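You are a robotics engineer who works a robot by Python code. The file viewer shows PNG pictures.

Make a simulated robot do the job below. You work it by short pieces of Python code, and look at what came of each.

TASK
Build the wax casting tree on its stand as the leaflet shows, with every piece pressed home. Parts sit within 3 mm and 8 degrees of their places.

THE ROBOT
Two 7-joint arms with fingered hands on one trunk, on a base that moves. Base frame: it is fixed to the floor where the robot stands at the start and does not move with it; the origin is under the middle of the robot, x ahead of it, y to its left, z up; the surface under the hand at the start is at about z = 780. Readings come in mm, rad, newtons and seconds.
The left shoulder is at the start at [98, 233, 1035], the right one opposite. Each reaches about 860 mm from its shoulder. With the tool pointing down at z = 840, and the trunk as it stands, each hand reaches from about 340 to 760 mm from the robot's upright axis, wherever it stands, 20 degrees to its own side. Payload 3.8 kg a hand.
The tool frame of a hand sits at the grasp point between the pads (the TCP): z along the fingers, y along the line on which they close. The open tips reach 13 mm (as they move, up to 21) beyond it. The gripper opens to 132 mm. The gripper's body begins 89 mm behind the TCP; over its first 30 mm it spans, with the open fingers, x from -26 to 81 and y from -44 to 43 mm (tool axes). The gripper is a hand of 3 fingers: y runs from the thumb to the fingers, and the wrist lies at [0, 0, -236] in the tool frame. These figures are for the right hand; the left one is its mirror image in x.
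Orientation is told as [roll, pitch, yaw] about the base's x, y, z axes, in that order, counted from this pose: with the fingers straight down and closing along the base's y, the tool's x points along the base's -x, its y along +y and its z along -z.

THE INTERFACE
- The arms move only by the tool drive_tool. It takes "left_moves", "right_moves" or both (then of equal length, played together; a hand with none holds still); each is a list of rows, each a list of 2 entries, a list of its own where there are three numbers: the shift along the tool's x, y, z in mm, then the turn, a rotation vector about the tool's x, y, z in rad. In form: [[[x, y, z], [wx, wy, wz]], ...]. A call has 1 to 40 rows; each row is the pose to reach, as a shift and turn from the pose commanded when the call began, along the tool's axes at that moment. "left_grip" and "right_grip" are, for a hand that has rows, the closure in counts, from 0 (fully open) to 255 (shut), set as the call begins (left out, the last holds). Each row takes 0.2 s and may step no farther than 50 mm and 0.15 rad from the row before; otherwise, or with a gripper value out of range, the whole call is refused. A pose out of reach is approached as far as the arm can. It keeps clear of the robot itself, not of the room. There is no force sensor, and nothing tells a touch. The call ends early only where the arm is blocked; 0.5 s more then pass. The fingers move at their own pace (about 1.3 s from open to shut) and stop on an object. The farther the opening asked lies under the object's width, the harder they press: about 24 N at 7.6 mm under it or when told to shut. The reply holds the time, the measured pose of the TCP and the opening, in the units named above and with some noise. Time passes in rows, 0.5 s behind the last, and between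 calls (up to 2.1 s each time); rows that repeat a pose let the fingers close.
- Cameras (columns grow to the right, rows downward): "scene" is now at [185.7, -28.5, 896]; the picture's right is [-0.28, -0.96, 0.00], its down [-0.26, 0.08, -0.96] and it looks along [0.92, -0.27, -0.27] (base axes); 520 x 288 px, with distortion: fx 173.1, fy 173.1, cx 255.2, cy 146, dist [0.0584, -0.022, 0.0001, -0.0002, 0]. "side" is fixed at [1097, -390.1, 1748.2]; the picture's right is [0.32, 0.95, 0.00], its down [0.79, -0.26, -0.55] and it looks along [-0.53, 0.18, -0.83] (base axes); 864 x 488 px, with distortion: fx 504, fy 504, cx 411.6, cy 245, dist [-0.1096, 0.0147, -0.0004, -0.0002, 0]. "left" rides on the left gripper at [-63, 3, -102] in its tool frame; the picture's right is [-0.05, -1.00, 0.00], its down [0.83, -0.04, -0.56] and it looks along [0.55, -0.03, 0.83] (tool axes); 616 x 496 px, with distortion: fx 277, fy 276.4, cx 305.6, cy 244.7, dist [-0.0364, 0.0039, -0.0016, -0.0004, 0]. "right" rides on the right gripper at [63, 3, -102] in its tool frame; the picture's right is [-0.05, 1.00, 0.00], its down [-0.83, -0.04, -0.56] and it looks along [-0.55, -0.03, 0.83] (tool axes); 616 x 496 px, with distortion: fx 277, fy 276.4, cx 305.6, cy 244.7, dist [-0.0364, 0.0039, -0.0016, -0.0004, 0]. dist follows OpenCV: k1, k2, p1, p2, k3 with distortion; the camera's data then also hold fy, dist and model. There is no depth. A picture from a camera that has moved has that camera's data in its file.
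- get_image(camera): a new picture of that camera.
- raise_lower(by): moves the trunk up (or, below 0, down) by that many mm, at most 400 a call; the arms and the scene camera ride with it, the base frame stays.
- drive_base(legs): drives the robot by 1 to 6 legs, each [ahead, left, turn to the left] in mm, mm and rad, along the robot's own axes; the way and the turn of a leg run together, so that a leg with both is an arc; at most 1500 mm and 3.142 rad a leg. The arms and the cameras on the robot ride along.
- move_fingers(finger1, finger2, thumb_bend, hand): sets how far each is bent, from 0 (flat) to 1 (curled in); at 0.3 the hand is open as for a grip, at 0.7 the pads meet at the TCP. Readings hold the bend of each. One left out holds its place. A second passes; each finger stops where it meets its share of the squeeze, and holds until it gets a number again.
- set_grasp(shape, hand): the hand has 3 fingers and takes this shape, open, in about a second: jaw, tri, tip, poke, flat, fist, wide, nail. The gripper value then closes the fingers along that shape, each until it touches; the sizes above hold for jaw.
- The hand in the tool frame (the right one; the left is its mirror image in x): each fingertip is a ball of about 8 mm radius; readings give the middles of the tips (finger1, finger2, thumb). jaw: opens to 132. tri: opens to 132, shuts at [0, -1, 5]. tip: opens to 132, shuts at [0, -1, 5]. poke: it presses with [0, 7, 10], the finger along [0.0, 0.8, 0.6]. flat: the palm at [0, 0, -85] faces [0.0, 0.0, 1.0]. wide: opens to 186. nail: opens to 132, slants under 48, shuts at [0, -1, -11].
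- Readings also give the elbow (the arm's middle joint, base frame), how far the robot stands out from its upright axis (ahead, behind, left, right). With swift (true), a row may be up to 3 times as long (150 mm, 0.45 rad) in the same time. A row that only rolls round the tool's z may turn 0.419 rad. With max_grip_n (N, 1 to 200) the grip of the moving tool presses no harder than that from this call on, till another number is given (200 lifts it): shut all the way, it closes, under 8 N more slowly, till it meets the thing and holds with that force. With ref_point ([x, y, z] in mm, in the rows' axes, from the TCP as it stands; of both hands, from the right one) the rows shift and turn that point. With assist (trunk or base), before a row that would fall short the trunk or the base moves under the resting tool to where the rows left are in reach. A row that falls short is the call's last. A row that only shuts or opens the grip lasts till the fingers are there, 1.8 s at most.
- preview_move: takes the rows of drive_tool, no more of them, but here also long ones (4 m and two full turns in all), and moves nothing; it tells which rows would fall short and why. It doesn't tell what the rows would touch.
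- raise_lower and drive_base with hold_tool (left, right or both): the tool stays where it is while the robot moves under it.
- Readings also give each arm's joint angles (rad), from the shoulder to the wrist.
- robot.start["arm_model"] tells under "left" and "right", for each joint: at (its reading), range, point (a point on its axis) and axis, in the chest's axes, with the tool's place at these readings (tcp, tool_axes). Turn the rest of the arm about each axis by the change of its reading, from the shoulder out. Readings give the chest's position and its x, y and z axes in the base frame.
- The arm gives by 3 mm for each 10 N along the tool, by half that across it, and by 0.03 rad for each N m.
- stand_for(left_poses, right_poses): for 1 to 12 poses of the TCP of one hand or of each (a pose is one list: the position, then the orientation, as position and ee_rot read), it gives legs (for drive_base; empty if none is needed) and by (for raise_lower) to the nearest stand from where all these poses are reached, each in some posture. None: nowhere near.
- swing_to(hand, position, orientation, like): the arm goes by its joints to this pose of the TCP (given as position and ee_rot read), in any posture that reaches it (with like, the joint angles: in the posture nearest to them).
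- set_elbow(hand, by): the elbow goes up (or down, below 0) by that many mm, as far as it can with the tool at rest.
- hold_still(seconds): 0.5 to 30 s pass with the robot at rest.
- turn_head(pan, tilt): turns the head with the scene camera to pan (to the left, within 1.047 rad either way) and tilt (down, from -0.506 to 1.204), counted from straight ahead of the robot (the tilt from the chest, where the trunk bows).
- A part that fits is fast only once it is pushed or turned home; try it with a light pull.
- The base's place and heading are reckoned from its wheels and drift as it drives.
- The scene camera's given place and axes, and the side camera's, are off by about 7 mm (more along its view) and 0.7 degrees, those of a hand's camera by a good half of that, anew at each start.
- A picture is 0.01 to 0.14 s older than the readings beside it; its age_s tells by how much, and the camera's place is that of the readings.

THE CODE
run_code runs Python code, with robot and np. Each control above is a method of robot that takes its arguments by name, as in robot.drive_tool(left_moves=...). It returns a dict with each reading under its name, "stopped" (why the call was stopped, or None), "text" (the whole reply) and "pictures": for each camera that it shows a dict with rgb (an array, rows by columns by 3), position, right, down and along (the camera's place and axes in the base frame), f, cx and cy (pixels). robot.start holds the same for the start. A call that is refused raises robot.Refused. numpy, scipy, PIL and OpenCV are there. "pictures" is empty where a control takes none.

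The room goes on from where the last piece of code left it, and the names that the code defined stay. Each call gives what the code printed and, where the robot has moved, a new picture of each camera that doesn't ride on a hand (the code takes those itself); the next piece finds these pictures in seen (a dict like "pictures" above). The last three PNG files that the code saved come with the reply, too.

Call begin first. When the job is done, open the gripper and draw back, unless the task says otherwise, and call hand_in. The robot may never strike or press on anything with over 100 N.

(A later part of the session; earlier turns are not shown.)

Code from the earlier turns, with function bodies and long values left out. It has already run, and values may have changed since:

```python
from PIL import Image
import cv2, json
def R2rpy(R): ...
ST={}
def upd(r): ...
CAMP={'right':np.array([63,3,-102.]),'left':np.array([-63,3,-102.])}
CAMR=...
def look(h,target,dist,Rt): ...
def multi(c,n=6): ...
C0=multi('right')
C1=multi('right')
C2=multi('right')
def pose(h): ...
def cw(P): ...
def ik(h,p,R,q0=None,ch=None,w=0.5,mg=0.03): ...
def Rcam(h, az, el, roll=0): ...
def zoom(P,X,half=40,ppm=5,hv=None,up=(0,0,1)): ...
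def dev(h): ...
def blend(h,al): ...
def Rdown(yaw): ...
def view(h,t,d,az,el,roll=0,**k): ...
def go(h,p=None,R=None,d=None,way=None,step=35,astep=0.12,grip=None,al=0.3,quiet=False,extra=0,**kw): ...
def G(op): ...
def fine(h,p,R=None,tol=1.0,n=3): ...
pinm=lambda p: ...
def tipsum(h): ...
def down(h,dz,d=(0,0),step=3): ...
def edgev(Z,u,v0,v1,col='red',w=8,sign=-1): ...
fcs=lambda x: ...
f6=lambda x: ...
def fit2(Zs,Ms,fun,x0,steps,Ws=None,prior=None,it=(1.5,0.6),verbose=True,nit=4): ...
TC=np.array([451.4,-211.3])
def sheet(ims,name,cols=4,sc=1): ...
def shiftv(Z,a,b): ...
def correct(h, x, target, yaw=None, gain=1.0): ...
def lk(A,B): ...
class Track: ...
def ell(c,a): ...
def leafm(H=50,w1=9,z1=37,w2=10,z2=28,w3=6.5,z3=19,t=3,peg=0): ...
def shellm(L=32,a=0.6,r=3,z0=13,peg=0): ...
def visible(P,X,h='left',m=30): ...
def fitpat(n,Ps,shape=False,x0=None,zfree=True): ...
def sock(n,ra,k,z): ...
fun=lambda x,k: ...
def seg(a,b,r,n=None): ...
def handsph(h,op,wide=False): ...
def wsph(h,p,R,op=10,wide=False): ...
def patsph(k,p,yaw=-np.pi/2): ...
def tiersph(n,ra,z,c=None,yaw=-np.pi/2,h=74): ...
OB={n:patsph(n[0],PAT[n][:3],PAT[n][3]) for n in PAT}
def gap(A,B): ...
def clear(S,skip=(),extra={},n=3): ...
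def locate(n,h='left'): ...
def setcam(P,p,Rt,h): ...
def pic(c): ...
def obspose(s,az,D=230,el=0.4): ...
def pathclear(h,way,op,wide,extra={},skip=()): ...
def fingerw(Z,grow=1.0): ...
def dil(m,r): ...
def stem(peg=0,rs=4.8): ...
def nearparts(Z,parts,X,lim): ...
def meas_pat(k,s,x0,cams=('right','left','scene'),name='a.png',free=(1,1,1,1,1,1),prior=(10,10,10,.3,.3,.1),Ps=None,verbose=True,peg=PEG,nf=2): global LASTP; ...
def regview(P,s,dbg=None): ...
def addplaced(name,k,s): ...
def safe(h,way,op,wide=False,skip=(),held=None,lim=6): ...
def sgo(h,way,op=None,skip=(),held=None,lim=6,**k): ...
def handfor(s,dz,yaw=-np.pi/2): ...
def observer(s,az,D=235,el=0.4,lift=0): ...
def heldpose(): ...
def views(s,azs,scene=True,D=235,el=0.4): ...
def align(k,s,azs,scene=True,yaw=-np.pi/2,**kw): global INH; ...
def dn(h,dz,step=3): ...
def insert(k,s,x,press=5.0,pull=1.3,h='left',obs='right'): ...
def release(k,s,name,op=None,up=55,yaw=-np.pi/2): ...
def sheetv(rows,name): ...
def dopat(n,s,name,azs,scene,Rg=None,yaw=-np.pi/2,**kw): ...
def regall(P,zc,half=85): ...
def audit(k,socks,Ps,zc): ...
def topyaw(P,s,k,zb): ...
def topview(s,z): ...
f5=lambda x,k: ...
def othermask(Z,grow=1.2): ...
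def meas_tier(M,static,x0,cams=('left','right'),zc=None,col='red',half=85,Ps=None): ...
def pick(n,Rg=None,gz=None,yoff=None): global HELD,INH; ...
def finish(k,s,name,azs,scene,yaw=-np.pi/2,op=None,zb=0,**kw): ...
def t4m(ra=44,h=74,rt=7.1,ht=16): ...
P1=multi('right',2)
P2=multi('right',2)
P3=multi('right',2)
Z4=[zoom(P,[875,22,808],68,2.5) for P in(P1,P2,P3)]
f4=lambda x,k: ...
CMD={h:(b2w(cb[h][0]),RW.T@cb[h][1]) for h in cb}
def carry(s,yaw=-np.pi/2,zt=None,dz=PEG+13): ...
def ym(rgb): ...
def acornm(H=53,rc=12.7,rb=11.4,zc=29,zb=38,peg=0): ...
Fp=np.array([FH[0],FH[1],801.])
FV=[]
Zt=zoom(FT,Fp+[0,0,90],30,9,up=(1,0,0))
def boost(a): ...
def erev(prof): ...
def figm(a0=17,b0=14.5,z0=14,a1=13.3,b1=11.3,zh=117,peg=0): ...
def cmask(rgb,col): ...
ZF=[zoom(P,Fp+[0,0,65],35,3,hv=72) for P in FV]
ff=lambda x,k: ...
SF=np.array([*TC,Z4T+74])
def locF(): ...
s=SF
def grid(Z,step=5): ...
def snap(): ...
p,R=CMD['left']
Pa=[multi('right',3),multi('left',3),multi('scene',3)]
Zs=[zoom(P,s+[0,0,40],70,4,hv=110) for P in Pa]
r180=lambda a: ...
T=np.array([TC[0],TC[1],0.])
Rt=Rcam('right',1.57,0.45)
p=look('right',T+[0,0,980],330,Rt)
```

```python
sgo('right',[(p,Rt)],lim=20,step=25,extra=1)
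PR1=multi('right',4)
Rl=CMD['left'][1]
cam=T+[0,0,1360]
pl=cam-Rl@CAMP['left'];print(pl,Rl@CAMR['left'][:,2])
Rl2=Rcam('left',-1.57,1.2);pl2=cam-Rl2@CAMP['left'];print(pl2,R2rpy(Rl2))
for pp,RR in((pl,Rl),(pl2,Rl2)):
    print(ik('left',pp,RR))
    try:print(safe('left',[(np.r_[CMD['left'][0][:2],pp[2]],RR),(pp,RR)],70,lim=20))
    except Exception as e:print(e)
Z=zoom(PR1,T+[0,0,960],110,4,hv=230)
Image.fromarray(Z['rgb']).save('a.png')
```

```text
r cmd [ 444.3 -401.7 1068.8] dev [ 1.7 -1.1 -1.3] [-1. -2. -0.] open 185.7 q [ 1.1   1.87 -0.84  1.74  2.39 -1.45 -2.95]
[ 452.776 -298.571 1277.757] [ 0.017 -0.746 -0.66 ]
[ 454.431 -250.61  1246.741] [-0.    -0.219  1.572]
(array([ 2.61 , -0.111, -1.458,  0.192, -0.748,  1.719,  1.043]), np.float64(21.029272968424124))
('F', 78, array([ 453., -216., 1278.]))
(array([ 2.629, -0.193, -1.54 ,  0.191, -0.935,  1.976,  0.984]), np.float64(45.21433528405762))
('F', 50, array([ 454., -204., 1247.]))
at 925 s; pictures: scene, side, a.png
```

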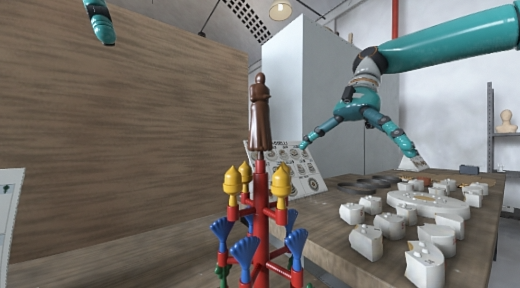

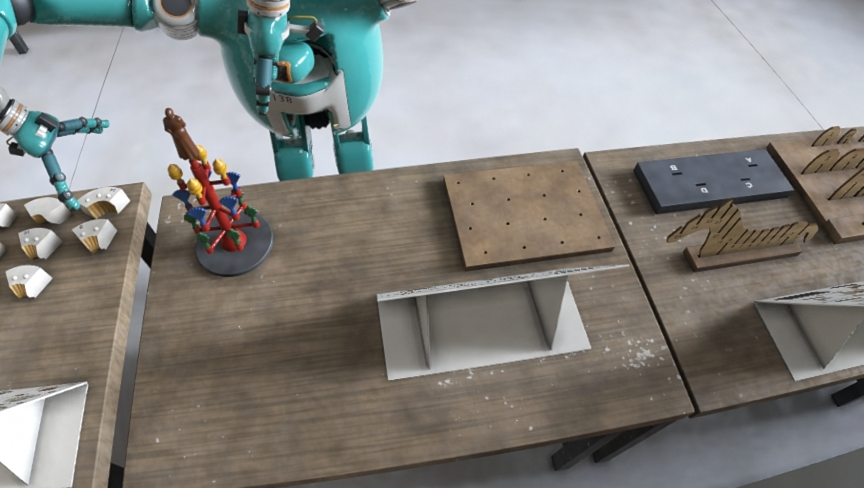

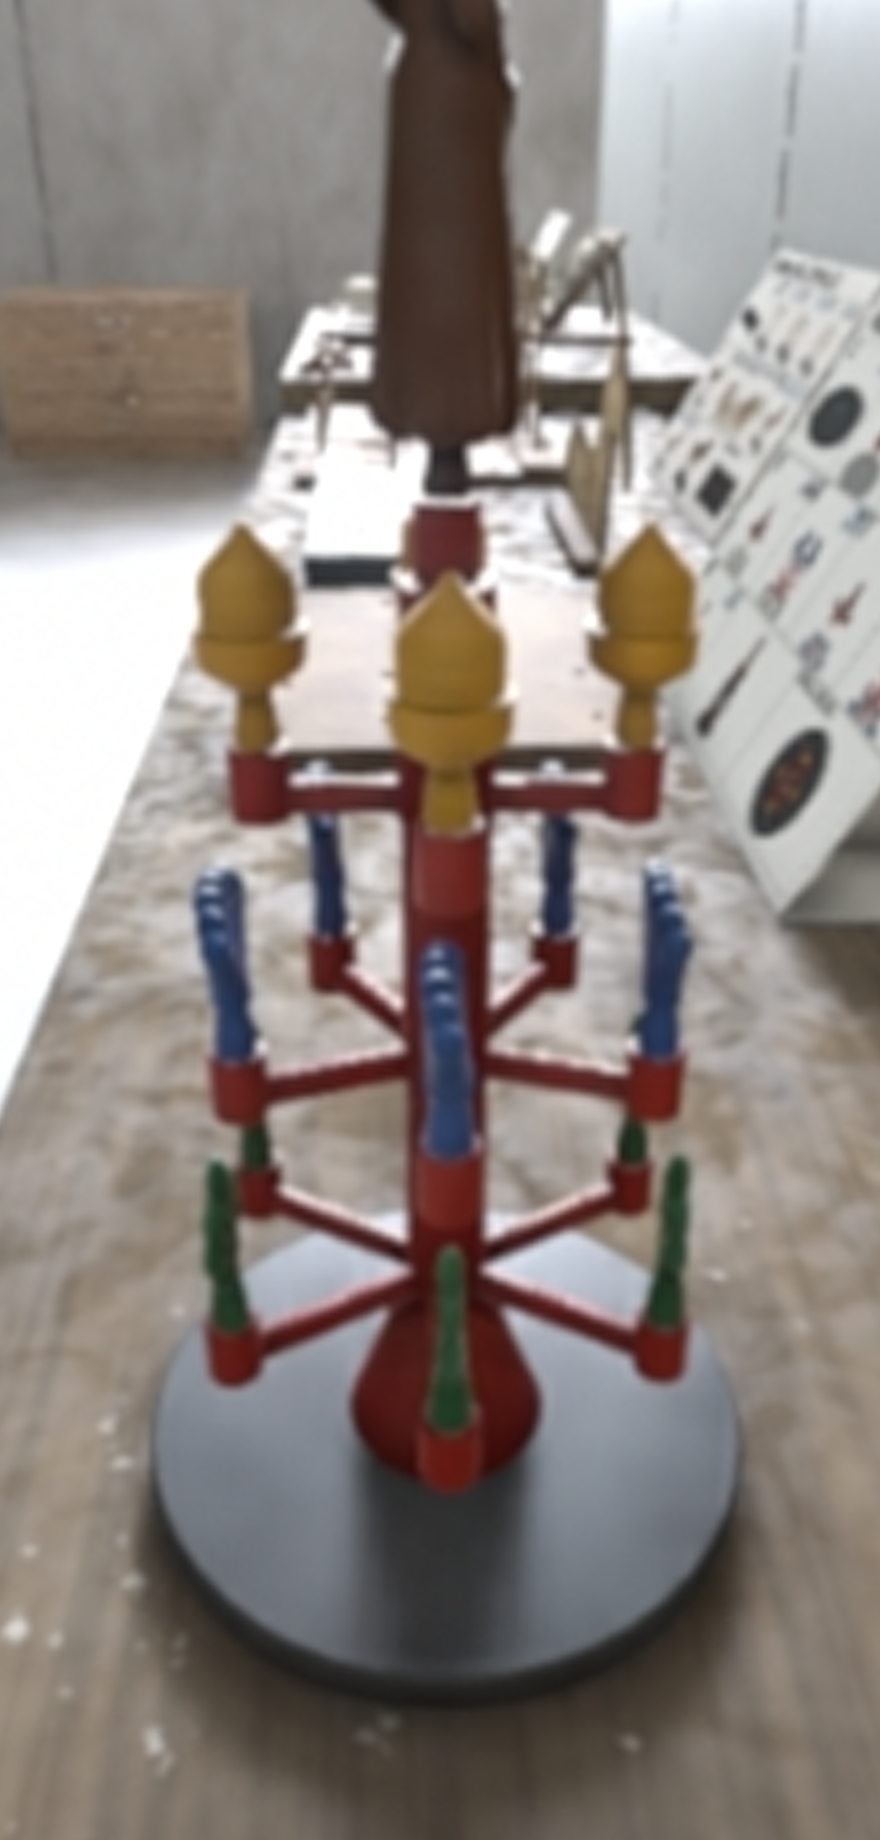

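```python
Rl2=Rcam('left',-1.57,1.05);pl2=np.array([453,-160,1240.])
print(ik('left',pl2,Rl2))
sgo('left',[(np.r_[CMD['left'][0][:2],1240],Rl2),(pl2,Rl2)],lim=25,step=15,extra=1)
PT=multi('left',5);print(PT['position'])
Z=zoom(PT,T+[0,0,1010],95,5,up=(1,0,0))
Z2=zoom(PT,T+[0,0,1150],40,11.85,up=(1,0,0))
sheet([Z['rgb'],Z2['rgb']],'a.png',cols=2)
c=r180(C0['rgb'])[305:425,240:365]
Image.fromarray(cv2.resize(c,None,fx=7,fy=7,interpolation=cv2.INTER_CUBIC)).save('b.png')
```

```text
(array([ 2.563,  0.2  , -1.552,  0.769, -0.819,  1.855,  1.148]), np.float64(0.005740445296182715))
l cmd [ 453. -160. 1240.] dev [ 0.9 -1.3  0.4] [ 2. -1.  1.] open 69.2 q [ 2.56  0.19 -1.54  0.76 -0.83  1.86  1.15]
[ 448.269 -103.996 1350.93 ]
at 928 s; pictures: scene, side, a.png, b.png
```

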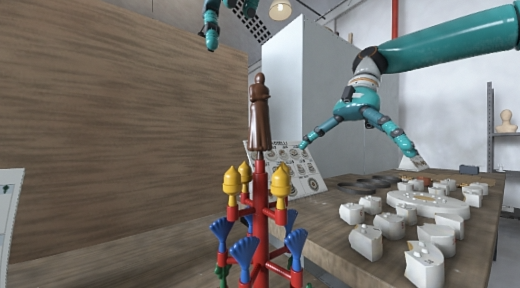

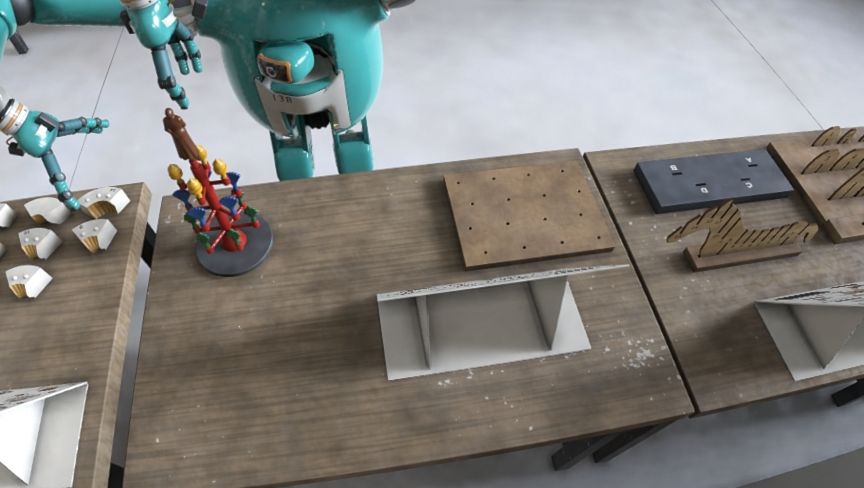

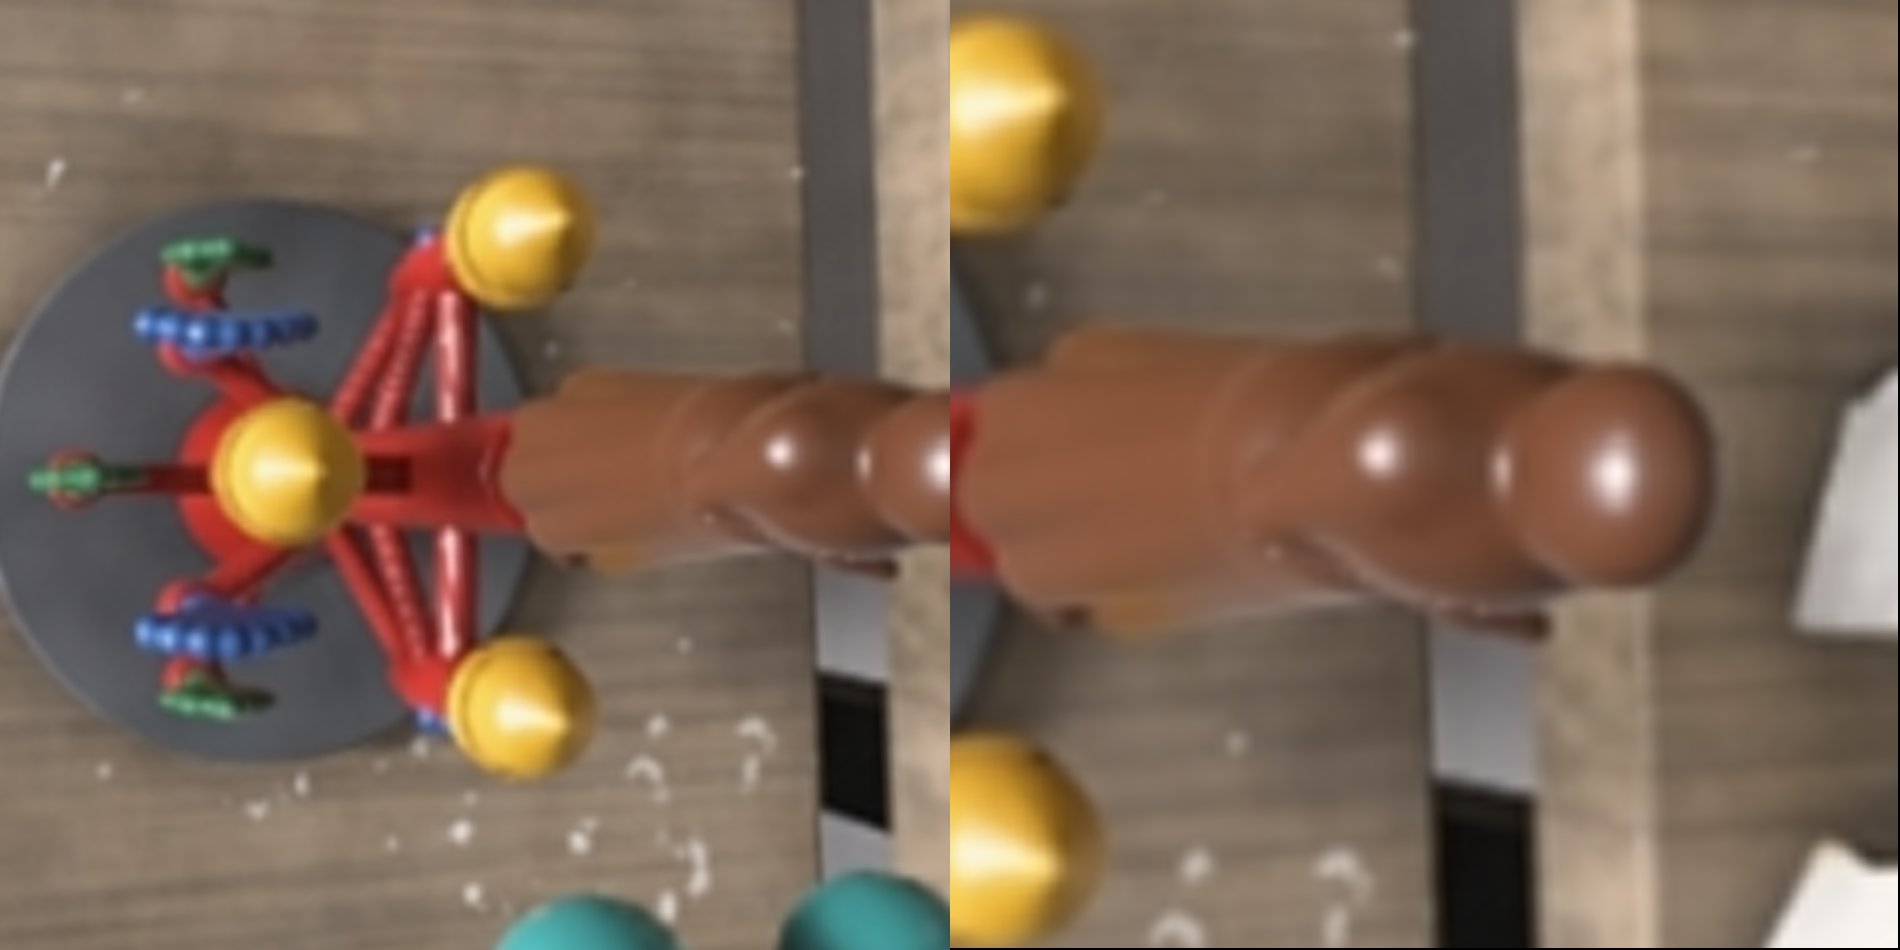

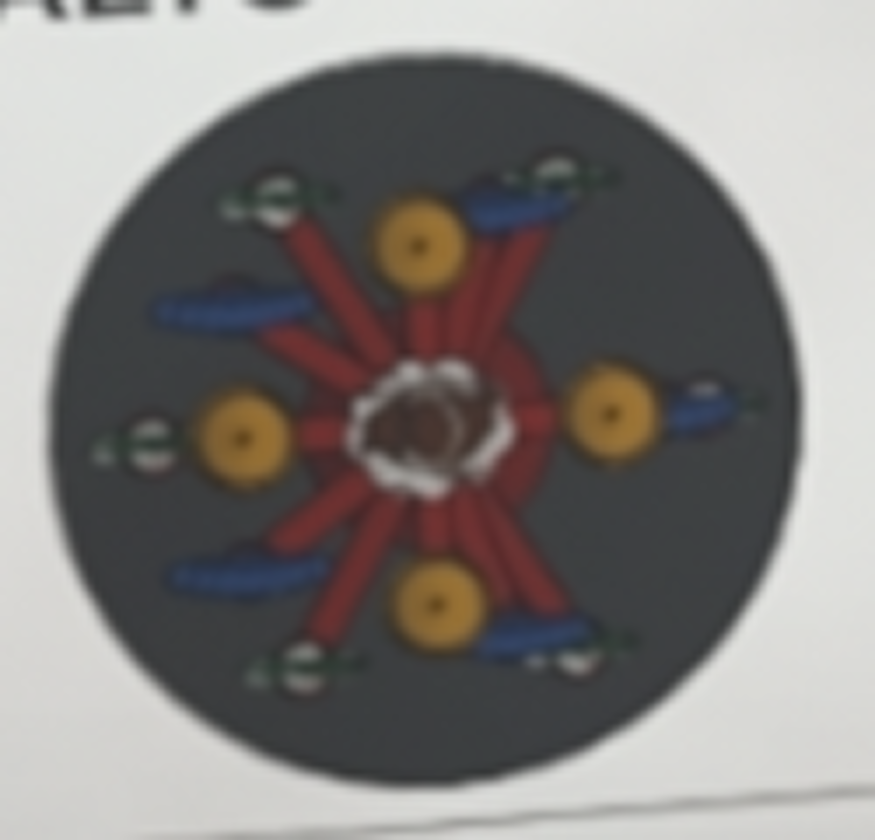

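```python
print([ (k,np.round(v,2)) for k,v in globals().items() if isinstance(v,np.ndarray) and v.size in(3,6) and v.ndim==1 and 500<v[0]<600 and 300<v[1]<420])
print([z['X'] for z in ZF],Zt['X'])
sheet([z['rgb'] for z in ZF]+[Zt['rgb']],'a.png',sc=1.3)
```

```text
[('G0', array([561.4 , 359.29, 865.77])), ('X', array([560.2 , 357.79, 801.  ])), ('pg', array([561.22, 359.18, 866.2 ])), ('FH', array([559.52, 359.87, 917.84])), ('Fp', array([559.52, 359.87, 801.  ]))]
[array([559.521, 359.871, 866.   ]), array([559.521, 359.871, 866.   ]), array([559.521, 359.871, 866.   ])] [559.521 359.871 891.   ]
at 928 s; pictures: a.png
```

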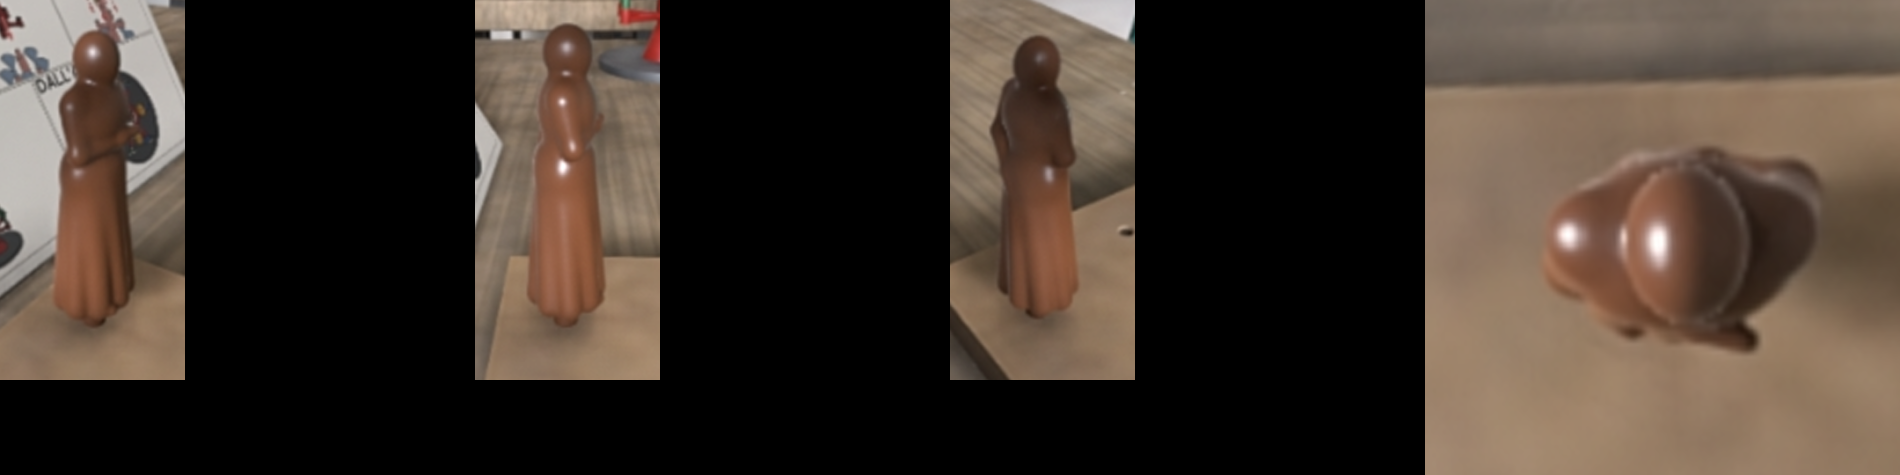

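```python
F1=FV[1];off=SF-Fp
pt,Rt_=F1['tool'];pt=pt+off;print(pt,R2rpy(Rt_),ik('left',pt,Rt_))
p0,R0c=CMD['left']
sgo('left',[(p0+[0,110,0],R0c),(pt+[0,50,10],Rt_),(pt,Rt_)],lim=25,step=20,extra=1)
Pn=multi('left',5);print(Pn['position']-SF,F1['position']-Fp)
Za=zoom(F1,Fp+[0,0,65],30,7,hv=70);Zb=zoom(Pn,SF+[0,0,65],30,7,hv=70)
sheet([grid(Za),grid(Zb)],'a.png',cols=2)
```

```text
[ 448.671 -136.427 1159.5  ] [0.004 0.537 1.571] (array([ 2.228,  0.772, -1.415,  1.715, -0.954,  1.032,  1.386]), np.float64(0.00387521259441464))
l cmd [ 448.7 -136.4 1159.5] dev [-1.6  0.4 -1.6] [2. 4. 1.] open 69.2 q [ 2.27  0.78 -1.48  1.72 -0.9   0.99  1.36]
[ -9.28  185.316 154.139] [ -7.723 185.076 155.499]
at 931 s; pictures: scene, side, a.png
```

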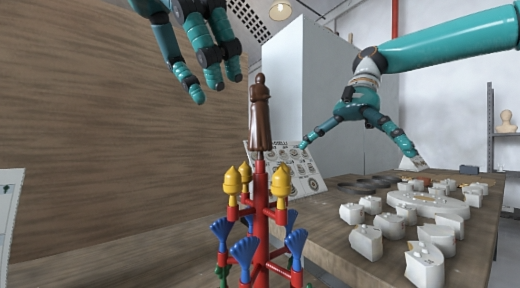

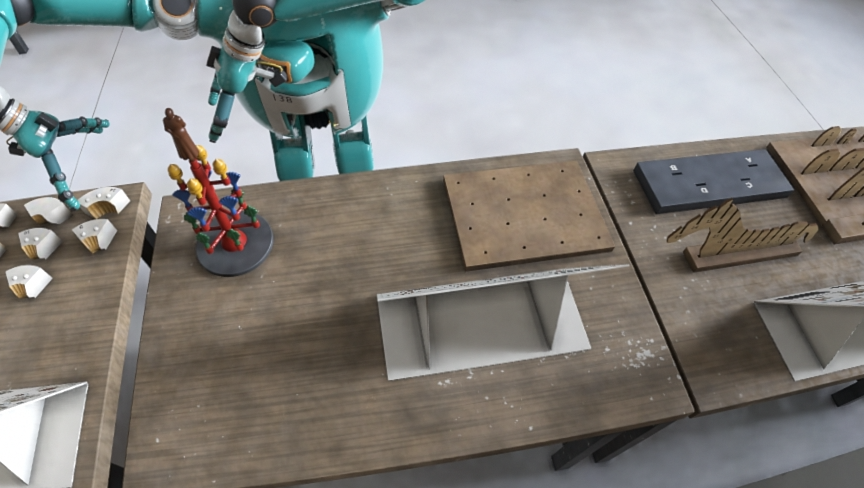

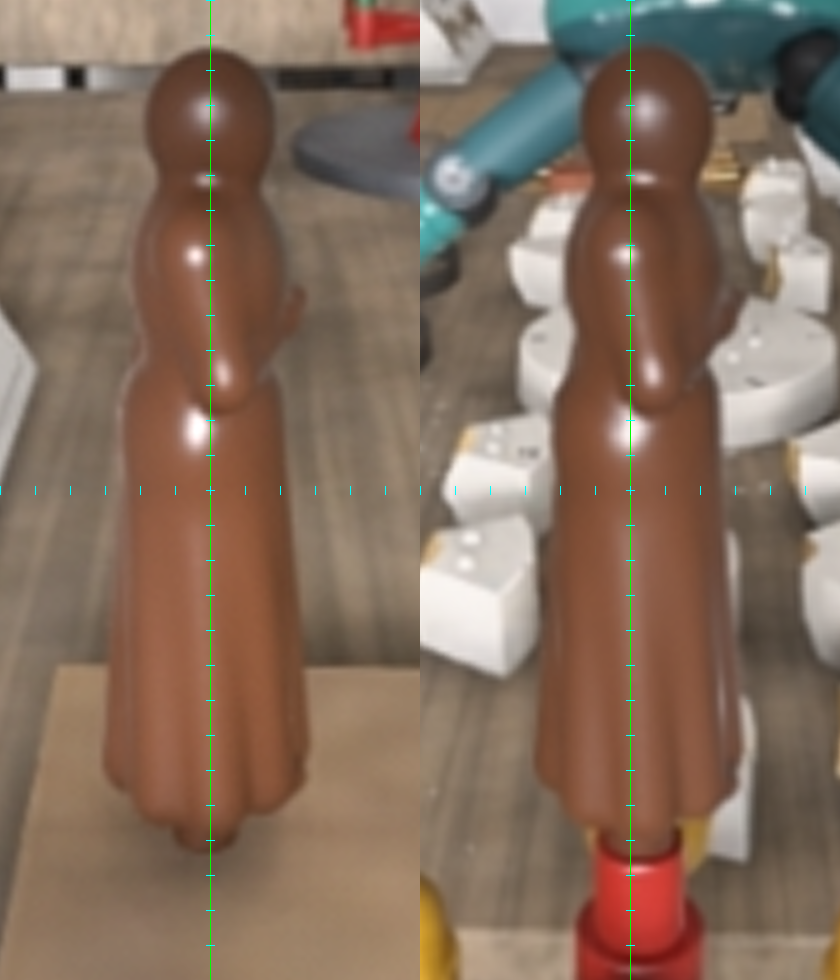

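```python
p0,R0c=CMD['left']
sgo('left',[(p0+[0,100,20],R0c),(np.array([420,120,1150.]),R0c)],lim=25,step=25,grip=0,op=132)
p0,R0c=CMD['right']
print(ik('right',p0+[-30,-70,40],R0c))
sgo('right',[(p0+[-30,-70,40],R0c)],lim=25,step=20)
upd(robot.turn_head(pan=-0.58,tilt=0.45))
PS1=multi('scene',6);PL1=multi('left',4);PR2=multi('right',4)
Zs=[zoom(P,T+[0,0,950],100,3.1,hv=230) for P in (PS1,PR2,PL1)]
sheet([z['rgb'] for z in Zs],'a.png',cols=3)
print(ST['left_opening'],ST['right_opening'],pose('left')[0],pose('right')[0])
```

```text
l cmd [ 420.  120. 1150.] dev [ 1.2  1.5 -0.3] [-1.  3.  3.] open 131.0 q [ 2.03  1.54 -1.38  2.11 -0.8   1.2   0.98]
(array([ 0.285,  1.689,  0.245,  1.51 ,  2.219, -1.831, -2.931]), np.float64(0.008695803209218134))
r cmd [ 414.8 -472.  1108.4] dev [0.7 1.9 0.7] [-1. -1.  2.] open 185.7 q [ 0.19  1.77  0.25  1.51  2.29 -1.76 -2.98]
131.0 185.7 [ 421.181  121.376 1149.5  ] [ 415.357 -470.211 1108.8  ]
at 938 s; pictures: scene, side, a.png
```

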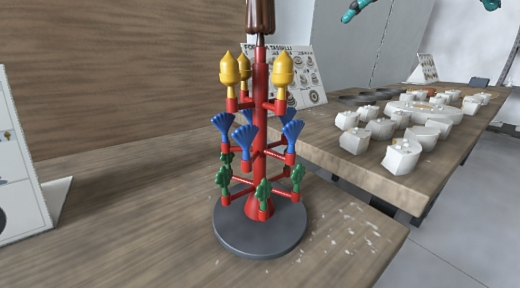

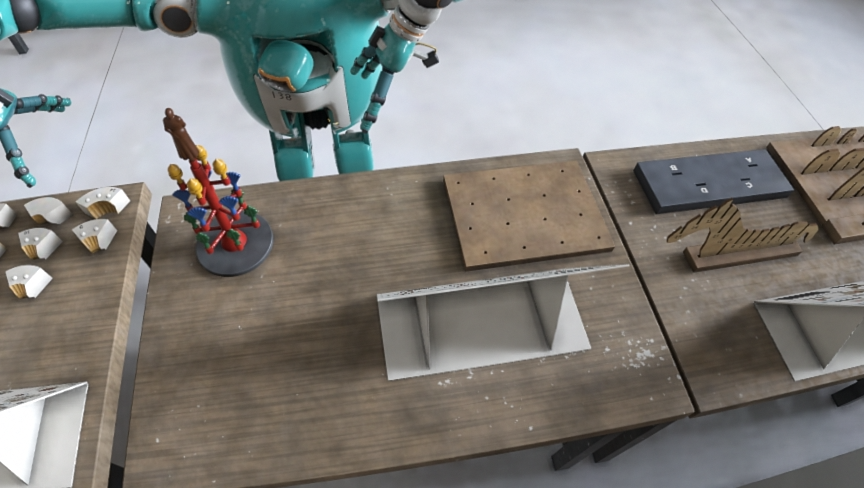

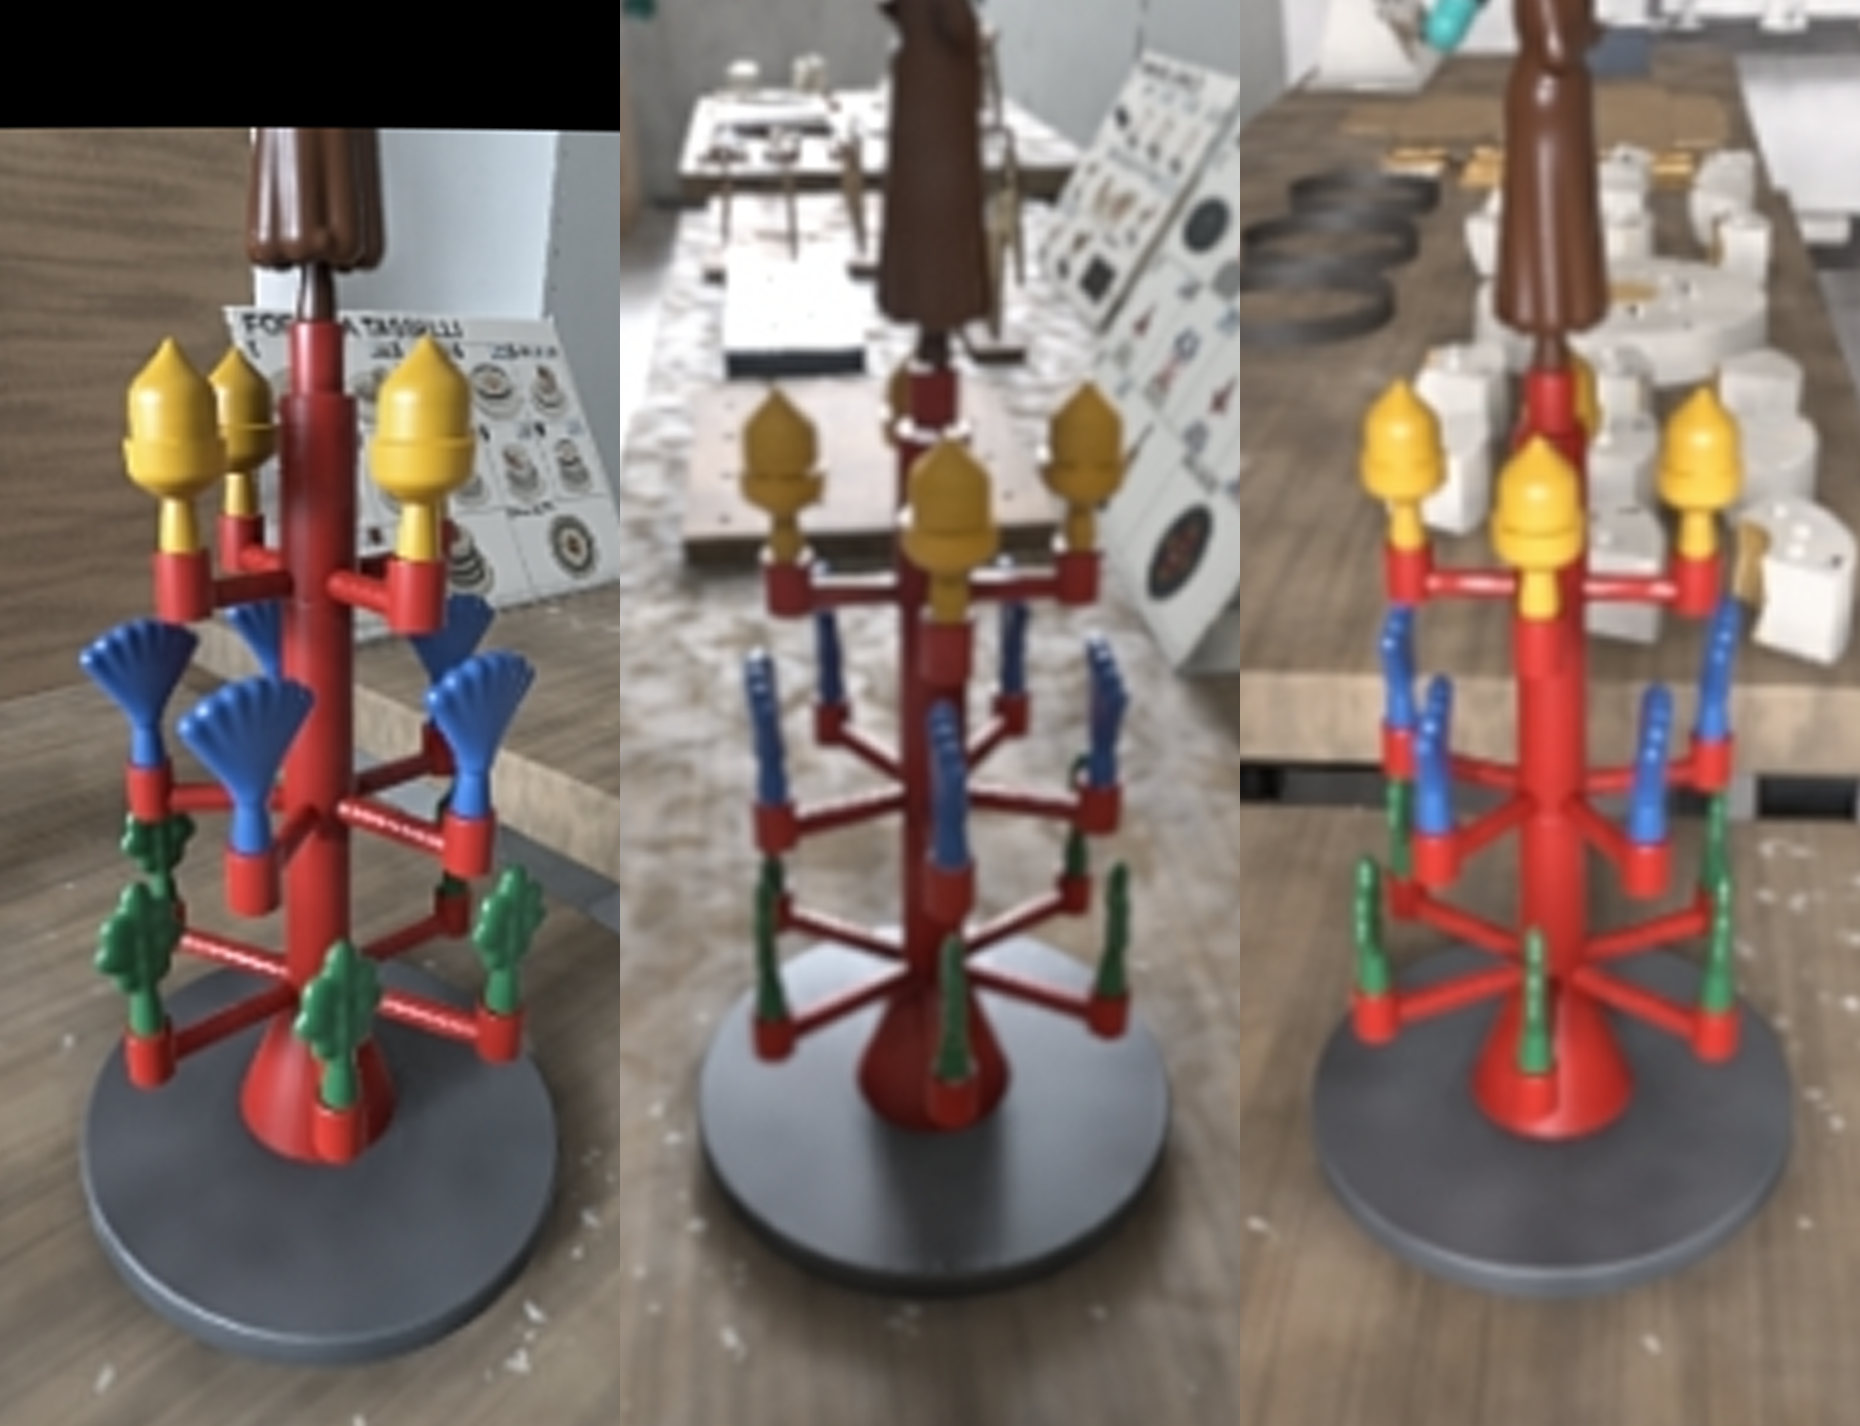

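Request:
hand_in()

```text
Handed in.
```

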